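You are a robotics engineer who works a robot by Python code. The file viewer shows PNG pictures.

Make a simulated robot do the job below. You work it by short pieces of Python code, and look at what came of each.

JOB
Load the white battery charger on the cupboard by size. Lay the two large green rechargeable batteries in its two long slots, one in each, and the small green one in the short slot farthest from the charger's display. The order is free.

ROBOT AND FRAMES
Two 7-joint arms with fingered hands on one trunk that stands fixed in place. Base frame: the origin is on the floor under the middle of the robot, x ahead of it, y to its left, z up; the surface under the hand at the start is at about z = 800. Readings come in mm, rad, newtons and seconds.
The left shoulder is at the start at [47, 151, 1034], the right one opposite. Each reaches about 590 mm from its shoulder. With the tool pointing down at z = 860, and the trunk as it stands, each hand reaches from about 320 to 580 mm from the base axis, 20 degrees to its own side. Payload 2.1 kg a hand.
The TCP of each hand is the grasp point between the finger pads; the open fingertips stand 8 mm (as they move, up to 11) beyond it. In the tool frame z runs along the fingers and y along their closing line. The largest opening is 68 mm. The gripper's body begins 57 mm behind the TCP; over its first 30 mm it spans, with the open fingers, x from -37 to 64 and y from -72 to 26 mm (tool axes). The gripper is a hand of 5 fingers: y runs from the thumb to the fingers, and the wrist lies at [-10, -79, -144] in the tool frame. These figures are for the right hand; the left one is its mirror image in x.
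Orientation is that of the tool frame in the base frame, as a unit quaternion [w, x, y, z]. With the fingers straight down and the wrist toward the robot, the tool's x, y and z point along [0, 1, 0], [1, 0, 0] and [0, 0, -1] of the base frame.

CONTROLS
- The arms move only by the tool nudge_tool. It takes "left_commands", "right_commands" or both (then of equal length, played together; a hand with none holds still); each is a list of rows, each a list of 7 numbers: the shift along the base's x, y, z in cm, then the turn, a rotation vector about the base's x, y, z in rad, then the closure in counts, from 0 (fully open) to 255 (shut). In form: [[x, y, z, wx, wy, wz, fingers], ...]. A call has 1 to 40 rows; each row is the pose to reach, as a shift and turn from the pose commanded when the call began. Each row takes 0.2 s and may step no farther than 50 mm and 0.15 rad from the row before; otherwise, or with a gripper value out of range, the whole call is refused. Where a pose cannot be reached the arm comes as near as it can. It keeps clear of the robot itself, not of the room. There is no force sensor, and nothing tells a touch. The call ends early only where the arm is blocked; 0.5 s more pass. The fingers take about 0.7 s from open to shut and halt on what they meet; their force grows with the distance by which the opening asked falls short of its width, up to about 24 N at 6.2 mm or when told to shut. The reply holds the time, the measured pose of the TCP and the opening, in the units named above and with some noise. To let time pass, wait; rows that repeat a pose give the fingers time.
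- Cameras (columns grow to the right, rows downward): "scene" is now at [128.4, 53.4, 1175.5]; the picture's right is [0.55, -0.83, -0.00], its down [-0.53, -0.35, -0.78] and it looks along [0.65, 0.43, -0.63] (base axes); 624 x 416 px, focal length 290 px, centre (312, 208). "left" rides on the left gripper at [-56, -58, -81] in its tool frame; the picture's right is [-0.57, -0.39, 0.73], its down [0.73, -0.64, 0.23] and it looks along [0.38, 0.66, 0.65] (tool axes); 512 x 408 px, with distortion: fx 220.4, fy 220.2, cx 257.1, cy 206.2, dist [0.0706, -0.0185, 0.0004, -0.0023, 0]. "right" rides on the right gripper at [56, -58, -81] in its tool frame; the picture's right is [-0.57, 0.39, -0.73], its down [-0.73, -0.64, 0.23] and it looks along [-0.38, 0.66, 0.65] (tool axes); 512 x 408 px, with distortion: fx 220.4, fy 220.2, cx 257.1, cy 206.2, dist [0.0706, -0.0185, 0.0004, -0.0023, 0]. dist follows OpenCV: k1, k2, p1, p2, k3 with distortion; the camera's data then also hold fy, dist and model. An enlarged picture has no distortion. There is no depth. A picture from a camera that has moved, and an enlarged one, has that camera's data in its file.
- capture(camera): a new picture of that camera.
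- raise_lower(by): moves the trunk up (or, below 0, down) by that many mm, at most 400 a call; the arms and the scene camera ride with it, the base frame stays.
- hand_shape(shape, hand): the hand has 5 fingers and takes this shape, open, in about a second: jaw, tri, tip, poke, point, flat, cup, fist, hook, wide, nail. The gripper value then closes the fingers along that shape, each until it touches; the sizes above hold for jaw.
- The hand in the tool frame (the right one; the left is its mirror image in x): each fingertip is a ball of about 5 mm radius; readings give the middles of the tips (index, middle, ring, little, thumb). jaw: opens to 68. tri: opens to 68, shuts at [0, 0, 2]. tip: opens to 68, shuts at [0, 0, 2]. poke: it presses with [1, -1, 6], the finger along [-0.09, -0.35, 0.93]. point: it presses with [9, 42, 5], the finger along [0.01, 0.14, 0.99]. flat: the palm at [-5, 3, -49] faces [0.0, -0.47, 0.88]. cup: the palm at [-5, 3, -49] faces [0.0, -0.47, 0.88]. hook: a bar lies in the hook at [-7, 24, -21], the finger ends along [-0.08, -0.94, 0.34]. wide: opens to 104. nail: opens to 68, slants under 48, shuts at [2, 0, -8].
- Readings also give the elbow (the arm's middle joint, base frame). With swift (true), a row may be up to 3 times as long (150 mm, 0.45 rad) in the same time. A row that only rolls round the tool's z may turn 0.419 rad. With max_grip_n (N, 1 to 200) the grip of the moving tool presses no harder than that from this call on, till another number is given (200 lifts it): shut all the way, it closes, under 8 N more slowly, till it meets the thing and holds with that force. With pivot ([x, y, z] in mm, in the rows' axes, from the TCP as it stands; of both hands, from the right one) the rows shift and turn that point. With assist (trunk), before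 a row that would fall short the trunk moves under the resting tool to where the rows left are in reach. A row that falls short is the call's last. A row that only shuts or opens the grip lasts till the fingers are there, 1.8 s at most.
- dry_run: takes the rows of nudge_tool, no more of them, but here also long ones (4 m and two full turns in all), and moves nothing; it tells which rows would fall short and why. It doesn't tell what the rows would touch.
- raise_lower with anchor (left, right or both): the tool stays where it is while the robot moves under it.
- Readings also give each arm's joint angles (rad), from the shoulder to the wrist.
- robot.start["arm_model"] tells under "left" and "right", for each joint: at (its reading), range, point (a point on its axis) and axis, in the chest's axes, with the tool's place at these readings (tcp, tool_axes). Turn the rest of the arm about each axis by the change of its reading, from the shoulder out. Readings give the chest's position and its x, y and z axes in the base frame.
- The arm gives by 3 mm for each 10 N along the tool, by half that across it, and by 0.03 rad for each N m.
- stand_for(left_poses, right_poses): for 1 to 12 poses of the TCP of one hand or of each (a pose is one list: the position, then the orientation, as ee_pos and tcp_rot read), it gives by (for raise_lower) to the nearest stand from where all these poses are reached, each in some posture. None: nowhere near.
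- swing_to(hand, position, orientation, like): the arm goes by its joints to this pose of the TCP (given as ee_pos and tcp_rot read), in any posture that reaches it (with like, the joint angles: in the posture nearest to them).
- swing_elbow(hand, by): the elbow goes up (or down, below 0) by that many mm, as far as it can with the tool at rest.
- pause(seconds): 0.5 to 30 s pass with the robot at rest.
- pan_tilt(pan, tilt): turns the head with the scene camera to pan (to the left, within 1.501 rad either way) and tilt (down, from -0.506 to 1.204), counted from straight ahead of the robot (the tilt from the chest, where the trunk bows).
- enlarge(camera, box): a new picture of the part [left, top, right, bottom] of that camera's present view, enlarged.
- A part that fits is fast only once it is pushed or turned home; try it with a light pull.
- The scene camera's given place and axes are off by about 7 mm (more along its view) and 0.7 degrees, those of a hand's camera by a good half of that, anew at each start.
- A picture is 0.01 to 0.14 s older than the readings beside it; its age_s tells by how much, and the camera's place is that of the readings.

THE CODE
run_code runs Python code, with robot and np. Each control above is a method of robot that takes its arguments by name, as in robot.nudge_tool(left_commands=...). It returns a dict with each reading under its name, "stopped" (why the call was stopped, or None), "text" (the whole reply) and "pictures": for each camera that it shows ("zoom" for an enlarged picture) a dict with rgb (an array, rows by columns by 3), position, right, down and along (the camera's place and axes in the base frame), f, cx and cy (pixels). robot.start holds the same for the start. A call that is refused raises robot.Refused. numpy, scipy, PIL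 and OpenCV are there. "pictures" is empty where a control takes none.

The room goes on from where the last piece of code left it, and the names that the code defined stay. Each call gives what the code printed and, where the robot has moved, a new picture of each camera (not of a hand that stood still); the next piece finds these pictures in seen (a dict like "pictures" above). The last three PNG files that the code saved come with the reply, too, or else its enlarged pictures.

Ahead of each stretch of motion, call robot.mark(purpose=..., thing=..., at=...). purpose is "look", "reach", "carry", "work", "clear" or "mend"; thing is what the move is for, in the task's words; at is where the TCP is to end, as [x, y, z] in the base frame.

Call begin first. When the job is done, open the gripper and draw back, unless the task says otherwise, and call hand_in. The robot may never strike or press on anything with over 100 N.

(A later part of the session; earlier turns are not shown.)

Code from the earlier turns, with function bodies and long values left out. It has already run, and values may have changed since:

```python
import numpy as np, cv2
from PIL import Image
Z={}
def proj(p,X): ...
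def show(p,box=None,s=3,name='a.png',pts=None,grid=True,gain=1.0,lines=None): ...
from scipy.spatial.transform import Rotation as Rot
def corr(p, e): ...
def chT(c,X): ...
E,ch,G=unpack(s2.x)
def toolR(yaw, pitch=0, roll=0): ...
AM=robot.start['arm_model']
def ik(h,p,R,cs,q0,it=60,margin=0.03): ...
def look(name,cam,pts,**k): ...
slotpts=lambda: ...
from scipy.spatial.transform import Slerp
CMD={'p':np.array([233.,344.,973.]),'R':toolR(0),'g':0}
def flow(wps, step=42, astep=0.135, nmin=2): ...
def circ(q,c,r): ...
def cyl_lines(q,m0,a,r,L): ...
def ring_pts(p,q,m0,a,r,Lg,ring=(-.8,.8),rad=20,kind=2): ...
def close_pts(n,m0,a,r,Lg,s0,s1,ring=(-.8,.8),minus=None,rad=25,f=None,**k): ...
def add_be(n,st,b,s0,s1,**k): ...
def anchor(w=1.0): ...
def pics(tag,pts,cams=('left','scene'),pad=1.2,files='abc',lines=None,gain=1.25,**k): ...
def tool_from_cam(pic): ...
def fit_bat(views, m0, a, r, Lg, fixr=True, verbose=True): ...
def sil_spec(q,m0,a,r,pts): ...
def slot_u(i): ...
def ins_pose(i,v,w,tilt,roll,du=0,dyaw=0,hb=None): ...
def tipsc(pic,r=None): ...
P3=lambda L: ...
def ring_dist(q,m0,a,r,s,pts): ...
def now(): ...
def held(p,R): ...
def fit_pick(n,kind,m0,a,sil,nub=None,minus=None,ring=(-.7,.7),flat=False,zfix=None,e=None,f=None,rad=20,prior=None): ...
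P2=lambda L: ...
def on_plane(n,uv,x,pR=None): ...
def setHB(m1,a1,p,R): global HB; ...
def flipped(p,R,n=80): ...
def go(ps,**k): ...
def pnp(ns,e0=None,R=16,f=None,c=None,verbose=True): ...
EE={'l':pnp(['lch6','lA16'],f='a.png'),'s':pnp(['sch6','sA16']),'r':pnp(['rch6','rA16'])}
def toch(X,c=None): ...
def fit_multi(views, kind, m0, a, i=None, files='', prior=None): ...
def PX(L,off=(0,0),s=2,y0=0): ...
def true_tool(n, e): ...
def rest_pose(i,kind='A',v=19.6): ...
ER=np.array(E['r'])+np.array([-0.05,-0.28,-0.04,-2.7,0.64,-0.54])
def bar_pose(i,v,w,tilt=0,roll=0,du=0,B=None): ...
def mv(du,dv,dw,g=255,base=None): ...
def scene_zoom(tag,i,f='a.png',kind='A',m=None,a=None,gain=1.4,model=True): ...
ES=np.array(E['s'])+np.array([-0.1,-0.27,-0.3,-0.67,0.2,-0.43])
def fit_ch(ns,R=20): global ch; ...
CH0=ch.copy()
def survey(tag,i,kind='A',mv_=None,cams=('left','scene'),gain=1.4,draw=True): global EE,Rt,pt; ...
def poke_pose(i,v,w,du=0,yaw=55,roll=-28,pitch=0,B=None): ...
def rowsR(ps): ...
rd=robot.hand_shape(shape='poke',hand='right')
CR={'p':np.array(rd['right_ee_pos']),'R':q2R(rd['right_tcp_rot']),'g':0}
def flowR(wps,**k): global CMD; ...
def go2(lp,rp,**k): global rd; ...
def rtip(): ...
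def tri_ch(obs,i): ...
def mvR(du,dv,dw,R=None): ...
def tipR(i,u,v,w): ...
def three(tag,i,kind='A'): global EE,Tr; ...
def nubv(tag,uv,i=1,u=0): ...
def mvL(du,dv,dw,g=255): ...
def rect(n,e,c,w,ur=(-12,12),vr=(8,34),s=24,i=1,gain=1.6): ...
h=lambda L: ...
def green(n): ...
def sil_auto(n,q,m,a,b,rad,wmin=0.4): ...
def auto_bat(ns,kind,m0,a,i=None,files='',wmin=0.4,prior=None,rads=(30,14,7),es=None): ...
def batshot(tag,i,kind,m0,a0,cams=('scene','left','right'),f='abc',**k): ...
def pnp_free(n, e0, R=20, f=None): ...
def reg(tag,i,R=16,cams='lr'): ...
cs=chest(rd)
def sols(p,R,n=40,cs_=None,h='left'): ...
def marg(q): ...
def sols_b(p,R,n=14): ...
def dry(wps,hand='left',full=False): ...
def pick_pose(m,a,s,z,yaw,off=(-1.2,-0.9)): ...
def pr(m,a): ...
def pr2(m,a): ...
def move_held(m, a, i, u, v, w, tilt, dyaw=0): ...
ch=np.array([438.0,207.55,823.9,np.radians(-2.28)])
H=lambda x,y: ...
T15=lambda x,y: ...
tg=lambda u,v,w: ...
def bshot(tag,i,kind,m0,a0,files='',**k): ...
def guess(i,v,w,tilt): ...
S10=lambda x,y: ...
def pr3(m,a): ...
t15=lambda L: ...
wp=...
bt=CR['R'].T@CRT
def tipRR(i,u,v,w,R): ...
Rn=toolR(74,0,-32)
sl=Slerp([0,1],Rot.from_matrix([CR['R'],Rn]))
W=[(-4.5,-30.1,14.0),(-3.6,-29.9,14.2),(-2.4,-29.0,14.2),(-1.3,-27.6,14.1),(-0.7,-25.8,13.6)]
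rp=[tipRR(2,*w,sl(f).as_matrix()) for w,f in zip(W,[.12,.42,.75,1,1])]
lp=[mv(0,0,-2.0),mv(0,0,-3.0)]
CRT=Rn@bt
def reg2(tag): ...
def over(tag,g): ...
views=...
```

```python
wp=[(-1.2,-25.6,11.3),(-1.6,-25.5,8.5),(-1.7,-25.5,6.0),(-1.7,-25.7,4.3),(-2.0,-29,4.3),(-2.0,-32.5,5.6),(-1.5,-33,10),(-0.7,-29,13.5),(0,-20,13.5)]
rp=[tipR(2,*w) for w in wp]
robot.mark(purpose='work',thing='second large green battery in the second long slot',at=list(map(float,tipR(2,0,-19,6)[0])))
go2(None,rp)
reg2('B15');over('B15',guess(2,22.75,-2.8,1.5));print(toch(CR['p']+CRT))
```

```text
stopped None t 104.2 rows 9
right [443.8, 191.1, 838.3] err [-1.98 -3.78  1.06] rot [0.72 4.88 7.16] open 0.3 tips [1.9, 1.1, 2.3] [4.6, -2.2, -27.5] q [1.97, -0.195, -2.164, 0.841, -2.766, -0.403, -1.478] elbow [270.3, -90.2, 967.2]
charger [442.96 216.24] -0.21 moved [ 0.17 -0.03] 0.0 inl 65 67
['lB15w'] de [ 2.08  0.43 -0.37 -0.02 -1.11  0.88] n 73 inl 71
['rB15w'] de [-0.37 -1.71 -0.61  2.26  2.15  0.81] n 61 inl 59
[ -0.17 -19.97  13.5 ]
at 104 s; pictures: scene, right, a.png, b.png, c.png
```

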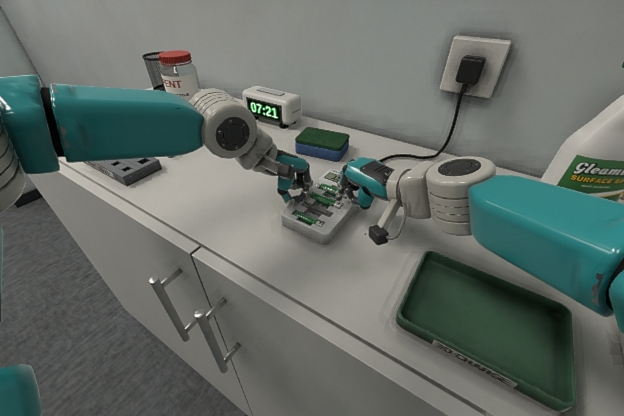

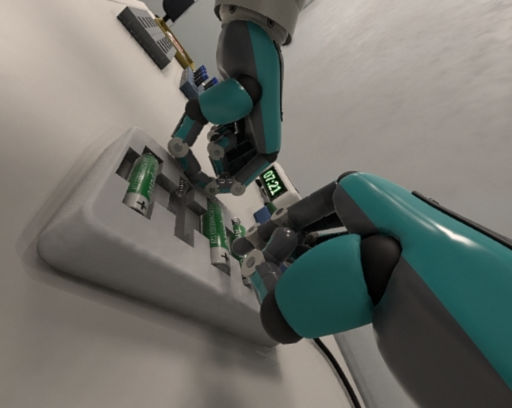

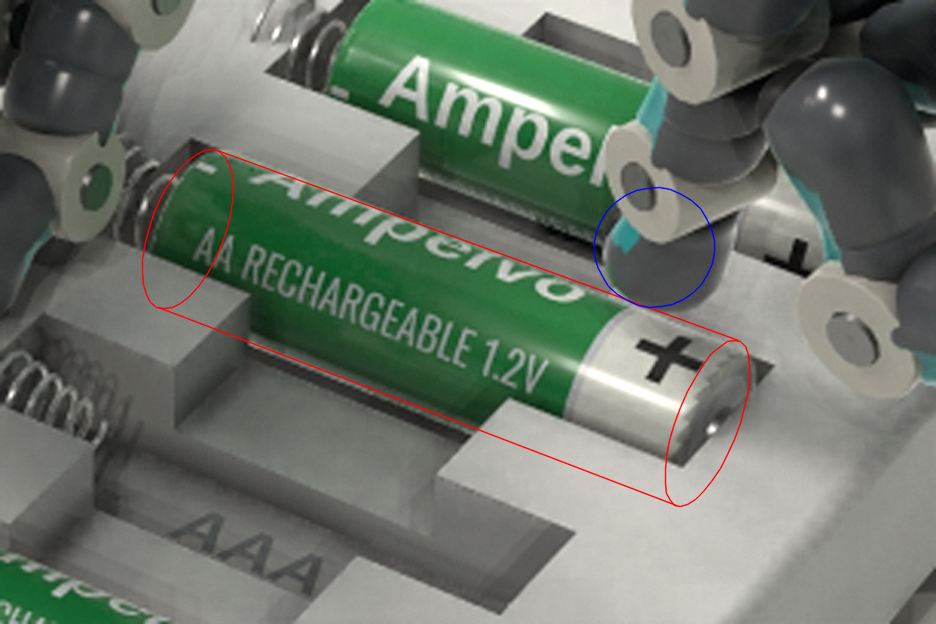

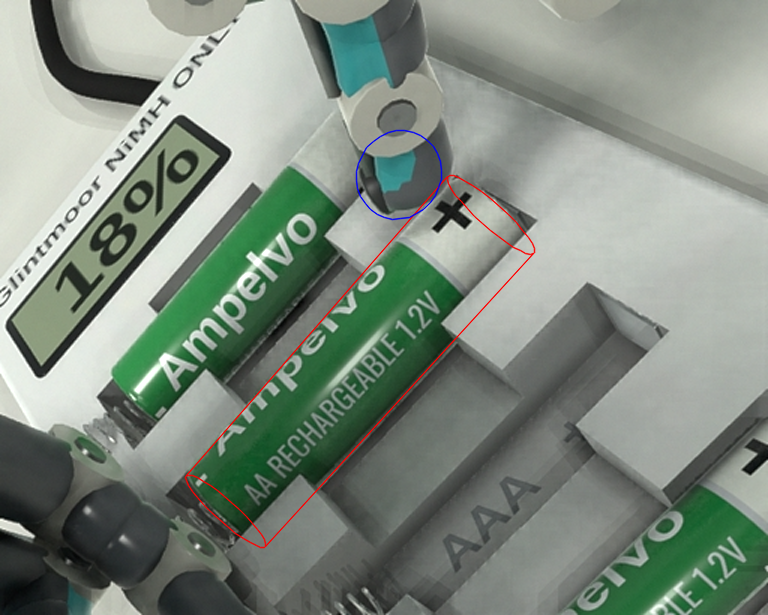

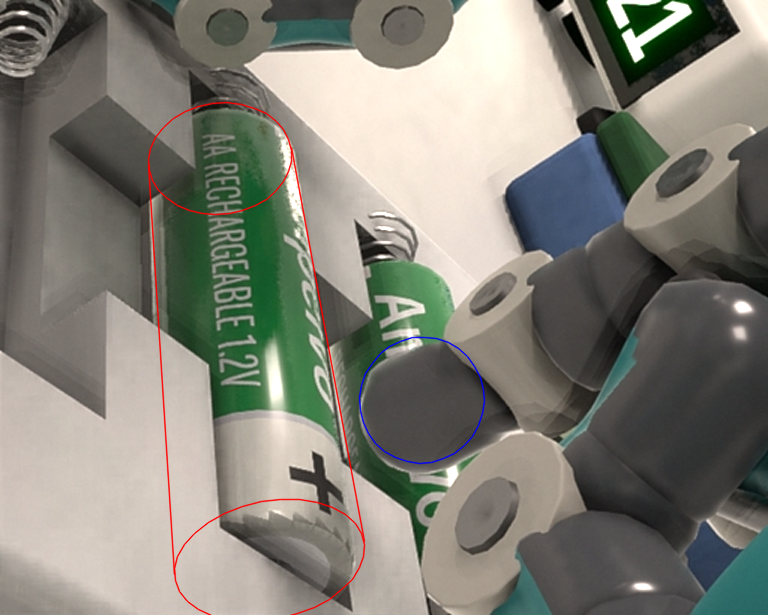

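```python
rp=[tipR(2,*w) for w in [(0,-19.3,10.5),(0,-19.2,7.8),(0,-19.2,6.0)]]
robot.mark(purpose='work',thing='second large green battery in the second long slot',at=list(map(float,rp[-1][0])))
go2(None,rp)
reg2('B16');over('B16',guess(2,22.75,-2.8,0))
mm,aa=auto_bat(['sB16b','lB16b','rB16b'],'A',*guess(2,22.75,-2.8,0),2,rads=(8,6,5),wmin=-0.5)
print(rd['left_elbow'],rd['right_elbow'],robot.start['left_ee_pos'],robot.start['right_ee_pos'])
```

```text
stopped None t 105.1 rows 3
right [443.6, 191.9, 830.8] err [-2.35 -3.74  1.06] rot [0.53 3.52 4.71] open 0.3 tips [0.9, 0.6, 1.5] [4.6, -2.2, -27.5] q [1.946, -0.202, -2.162, 0.822, -2.768, -0.403, -1.494] elbow [267.8, -86.3, 960.5]
charger [442.78 216.13] -0.2 moved [-0.18 -0.11] 0.01 inl 64 68
['lB16w'] de [ 2.06  0.52 -0.56  0.39  0.    0.74] n 71 inl 70
['rB16w'] de [ 1.83 -0.52  0.37  3.31  2.62  0.64] n 55 inl 54
n [10, 15, 6] inl 31 sd [0.43 0.27 0.35]
slot 2 minus [ 0.66 22.67 -2.79] nub [  0.32 -27.03  -2.58] tilt 0.2 yaw -0.4
[150.9, 339.2, 999.0] [267.8, -86.3, 960.5] [233.0, 343.7, 1072.8] [344.5, 44.5, 1110.8]
at 105 s; pictures: scene, right, a.png, b.png, c.png
```

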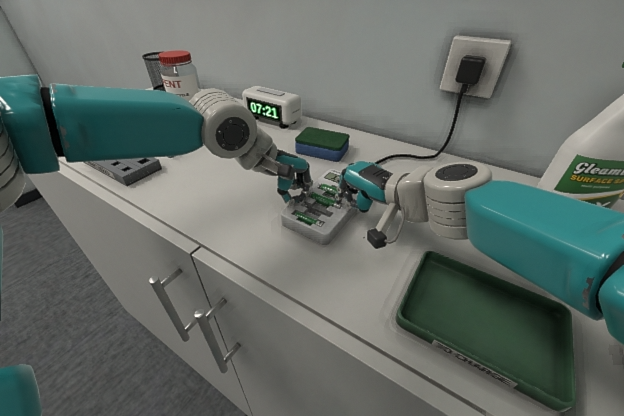

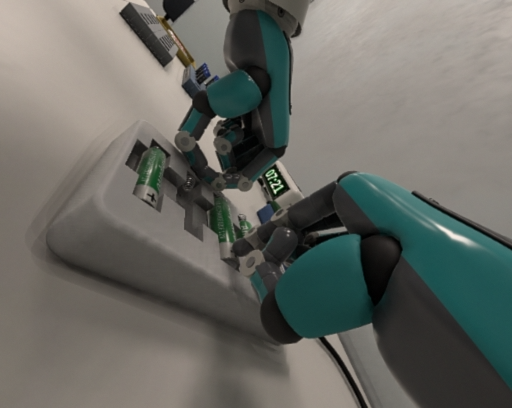

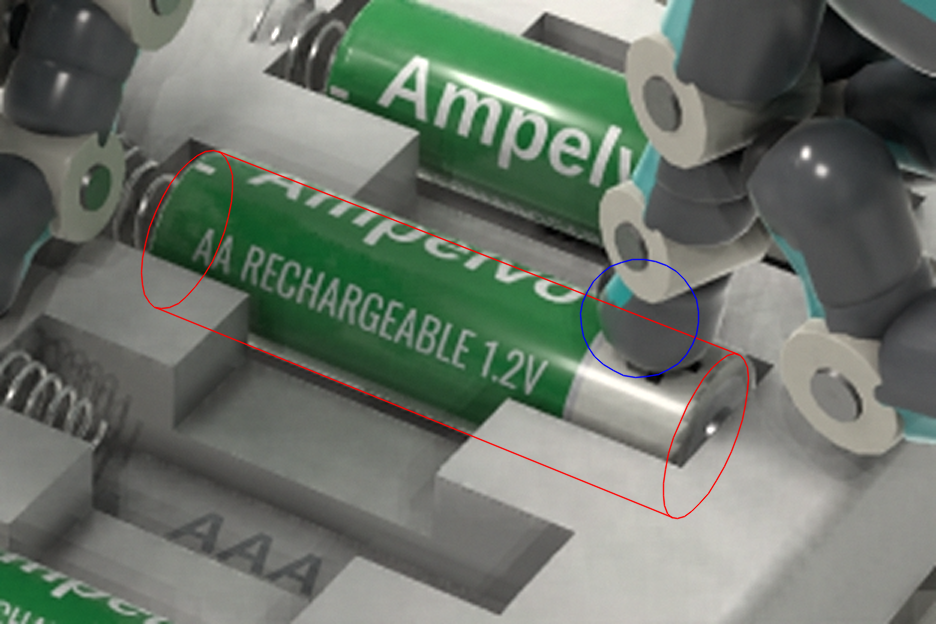

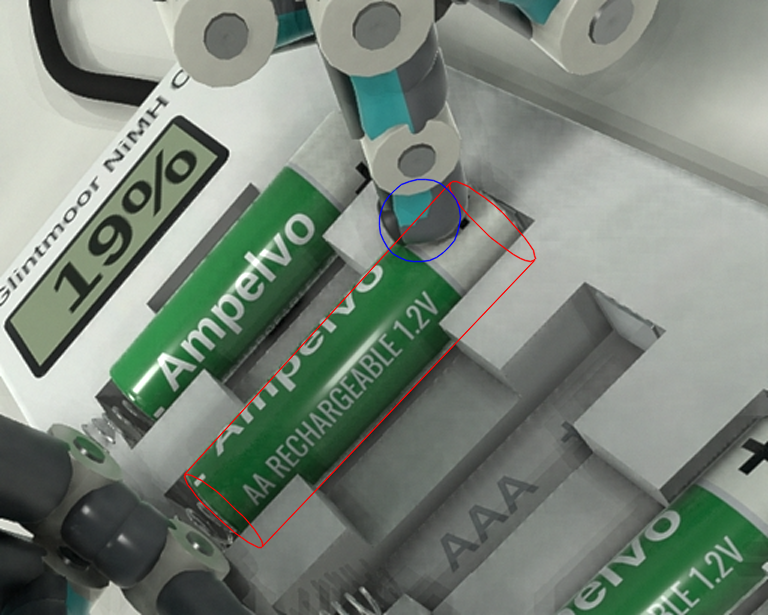

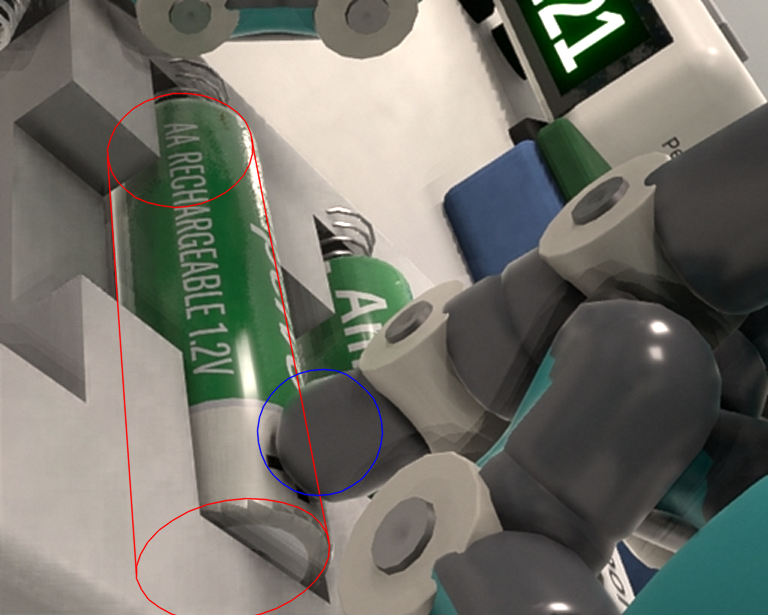

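```python
lp=[(CMD['p']+[0,0,8],CMD['R'],255),(CMD['p']+[0,0,18],CMD['R'],255)]
sv=dict(CMD);CMD.update(p=lp[-1][0])
lp+=flow([(sv['p']+[-6,20,50],sv['R'],170),(np.array([395,325,905.]),toolR(5),0)],step=26);CMD.update(sv)
rp=[(CR['p']+[0,0,7],CR['R'],0),(CR['p']+[0,-2,16],CR['R'],0)]
sv=dict(CR);CR.update(p=rp[-1][0])
rp+=flowR([(sv['p']+[-8,-32,42],sv['R'],0),(np.array([405,75,905.]),toolR(66,0,-32),0)],step=30);CR.update(sv)
print(len(lp),len(rp))
robot.mark(purpose='clear',thing='loaded battery charger',at=list(map(float,lp[-1][0])))
go2(lp,rp,max_grip_n=200)
look('sEw','scene',np.r_[slotpts(),chT(ch,[[60,30,0],[60,-30,0]])],pad=1.1);fit_ch(['sEw'],R=25);print('from start',ch[:2]-np.array(CH0[:2]),np.degrees(ch[3]-CH0[3]))
q=corr(Z['sEw'],ES);g1=guess(1,22.75,-2.7,0)
show(Z['sEw'],s=2,name='a.png',gain=1.25,grid=False)
show(Z['sEw'],s=2,name='b.png',gain=1.25,grid=False,lines=cyl_lines(q,g1[0]+[1.3,0,0],g1[1],6.9,48.5)+cyl_lines(q,*guess(2,22.75,-2.7,0),6.9,48.5)+cyl_lines(q,*guess(4,19.8,-4.7,0),5.05,42.8))
```

```text
7 7
stopped None t 106.9 rows 7
left [395.7, 322.4, 906.0] err [ 0.7 -2.6  1. ] rot [-2.83 -0.12  4.67] open 66.8 tips [0.5, 38.3, 0.9] [-0.7, -38.0, -1.3] q [-0.175, 1.937, 0.583, 1.62, 1.698, -1.126, 0.374] elbow [114.6, 349.3, 1008.1]
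right [404.1, 73.6, 906.2] err [-0.9 -1.4  1.2] rot [4.94 0.48 4.37] open 0.3 tips [1.2, 0.0, 2.1] [4.6, -2.2, -27.5] q [2.407, 0.422, -2.178, 1.765, -2.601, -0.094, -1.595] elbow [235.5, -222.6, 1045.6]
charger [443.29 216.25] -0.38 moved [0.51 0.13] -0.18 inl 76 77
from start [ 4.51 25.9 ] 1.686305453142135
at 107 s; pictures: scene, right, left, a.png, b.png
```

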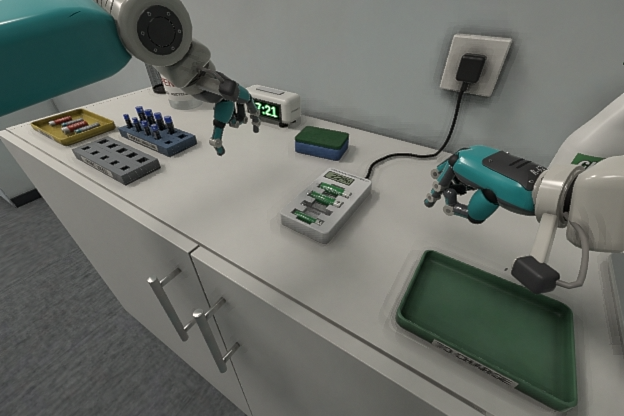

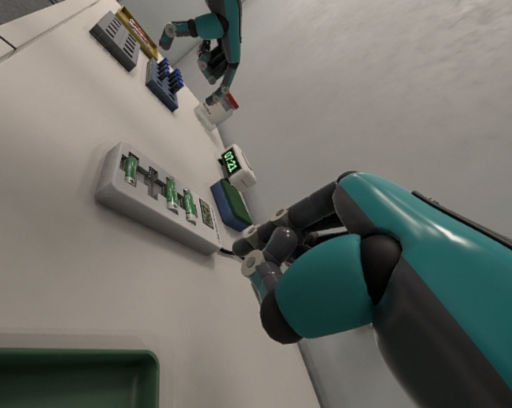

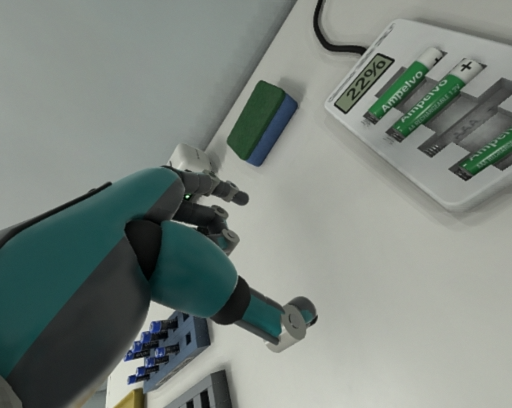

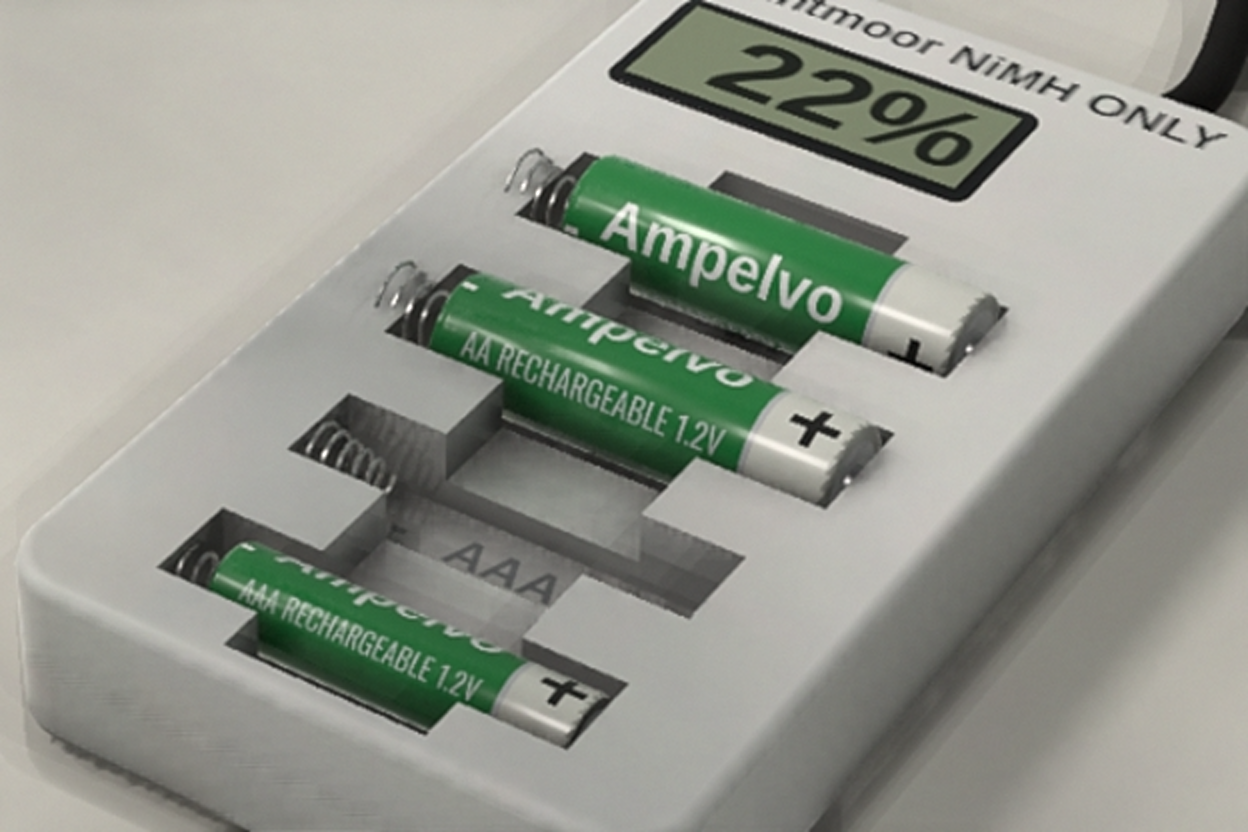

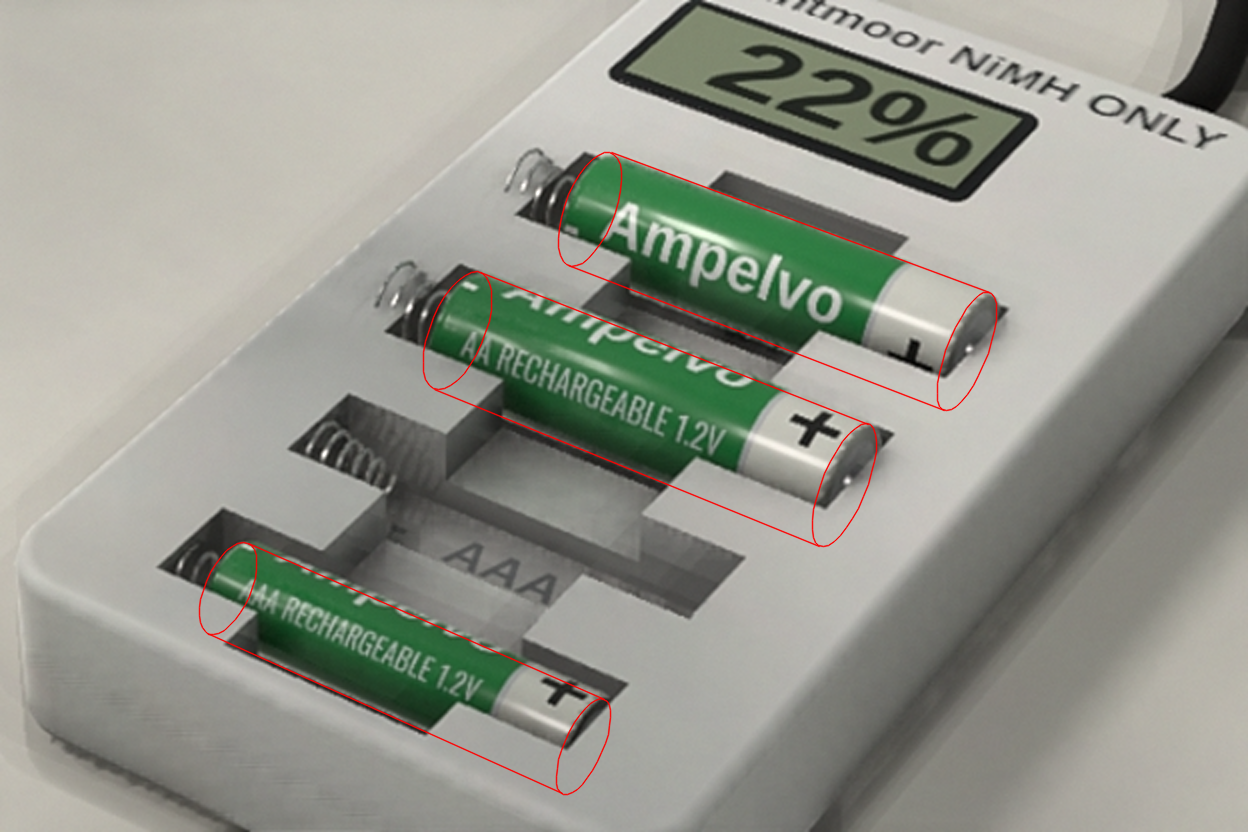

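```python
p0=robot.start['pictures']['scene'];p1=robot.capture(camera='scene')['pictures']['scene']
def top(p):
    xs=np.arange(720,270,-0.8);ys=np.arange(800,-250,-0.8);X,Y=np.meshgrid(xs,ys,indexing='ij')
    uv=proj(corr(p,ES),np.stack([X.ravel(),Y.ravel(),np.full(X.size,803.)],1))-.5
    return cv2.remap(p['rgb'],uv[:,0].reshape(X.shape).astype(np.float32),uv[:,1].reshape(X.shape).astype(np.float32),cv2.INTER_CUBIC)
Image.fromarray(np.concatenate([top(p0),top(p1)],0)).save('a.png')
```

```text
at 107 s; pictures: a.png
```

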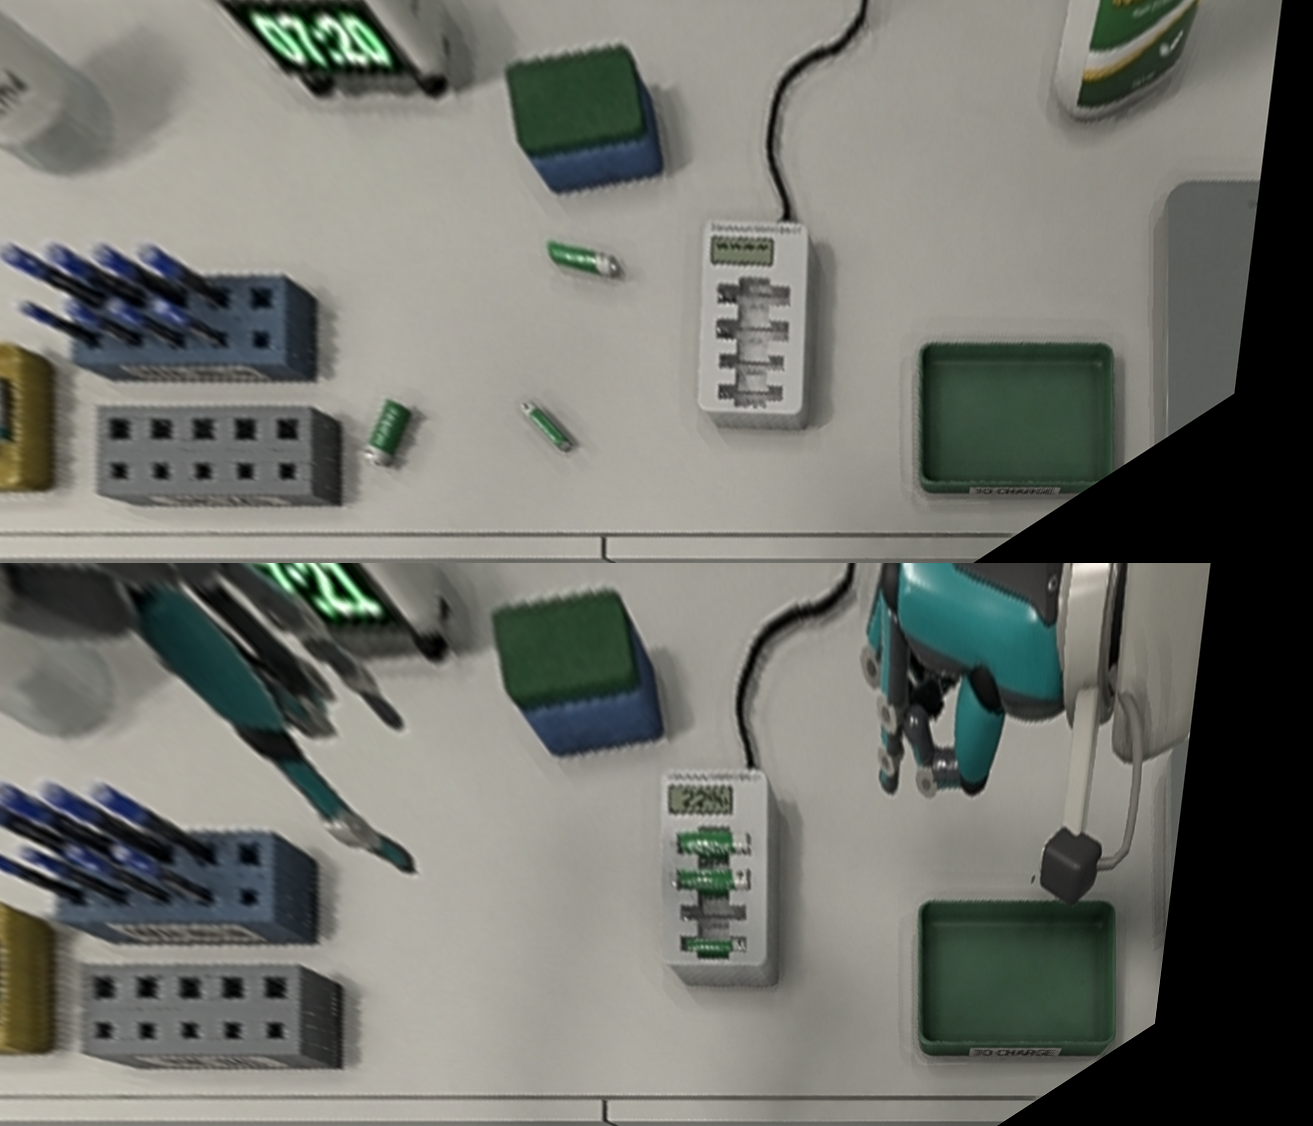

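Request:
hand_in()

```text
Handed in.
```

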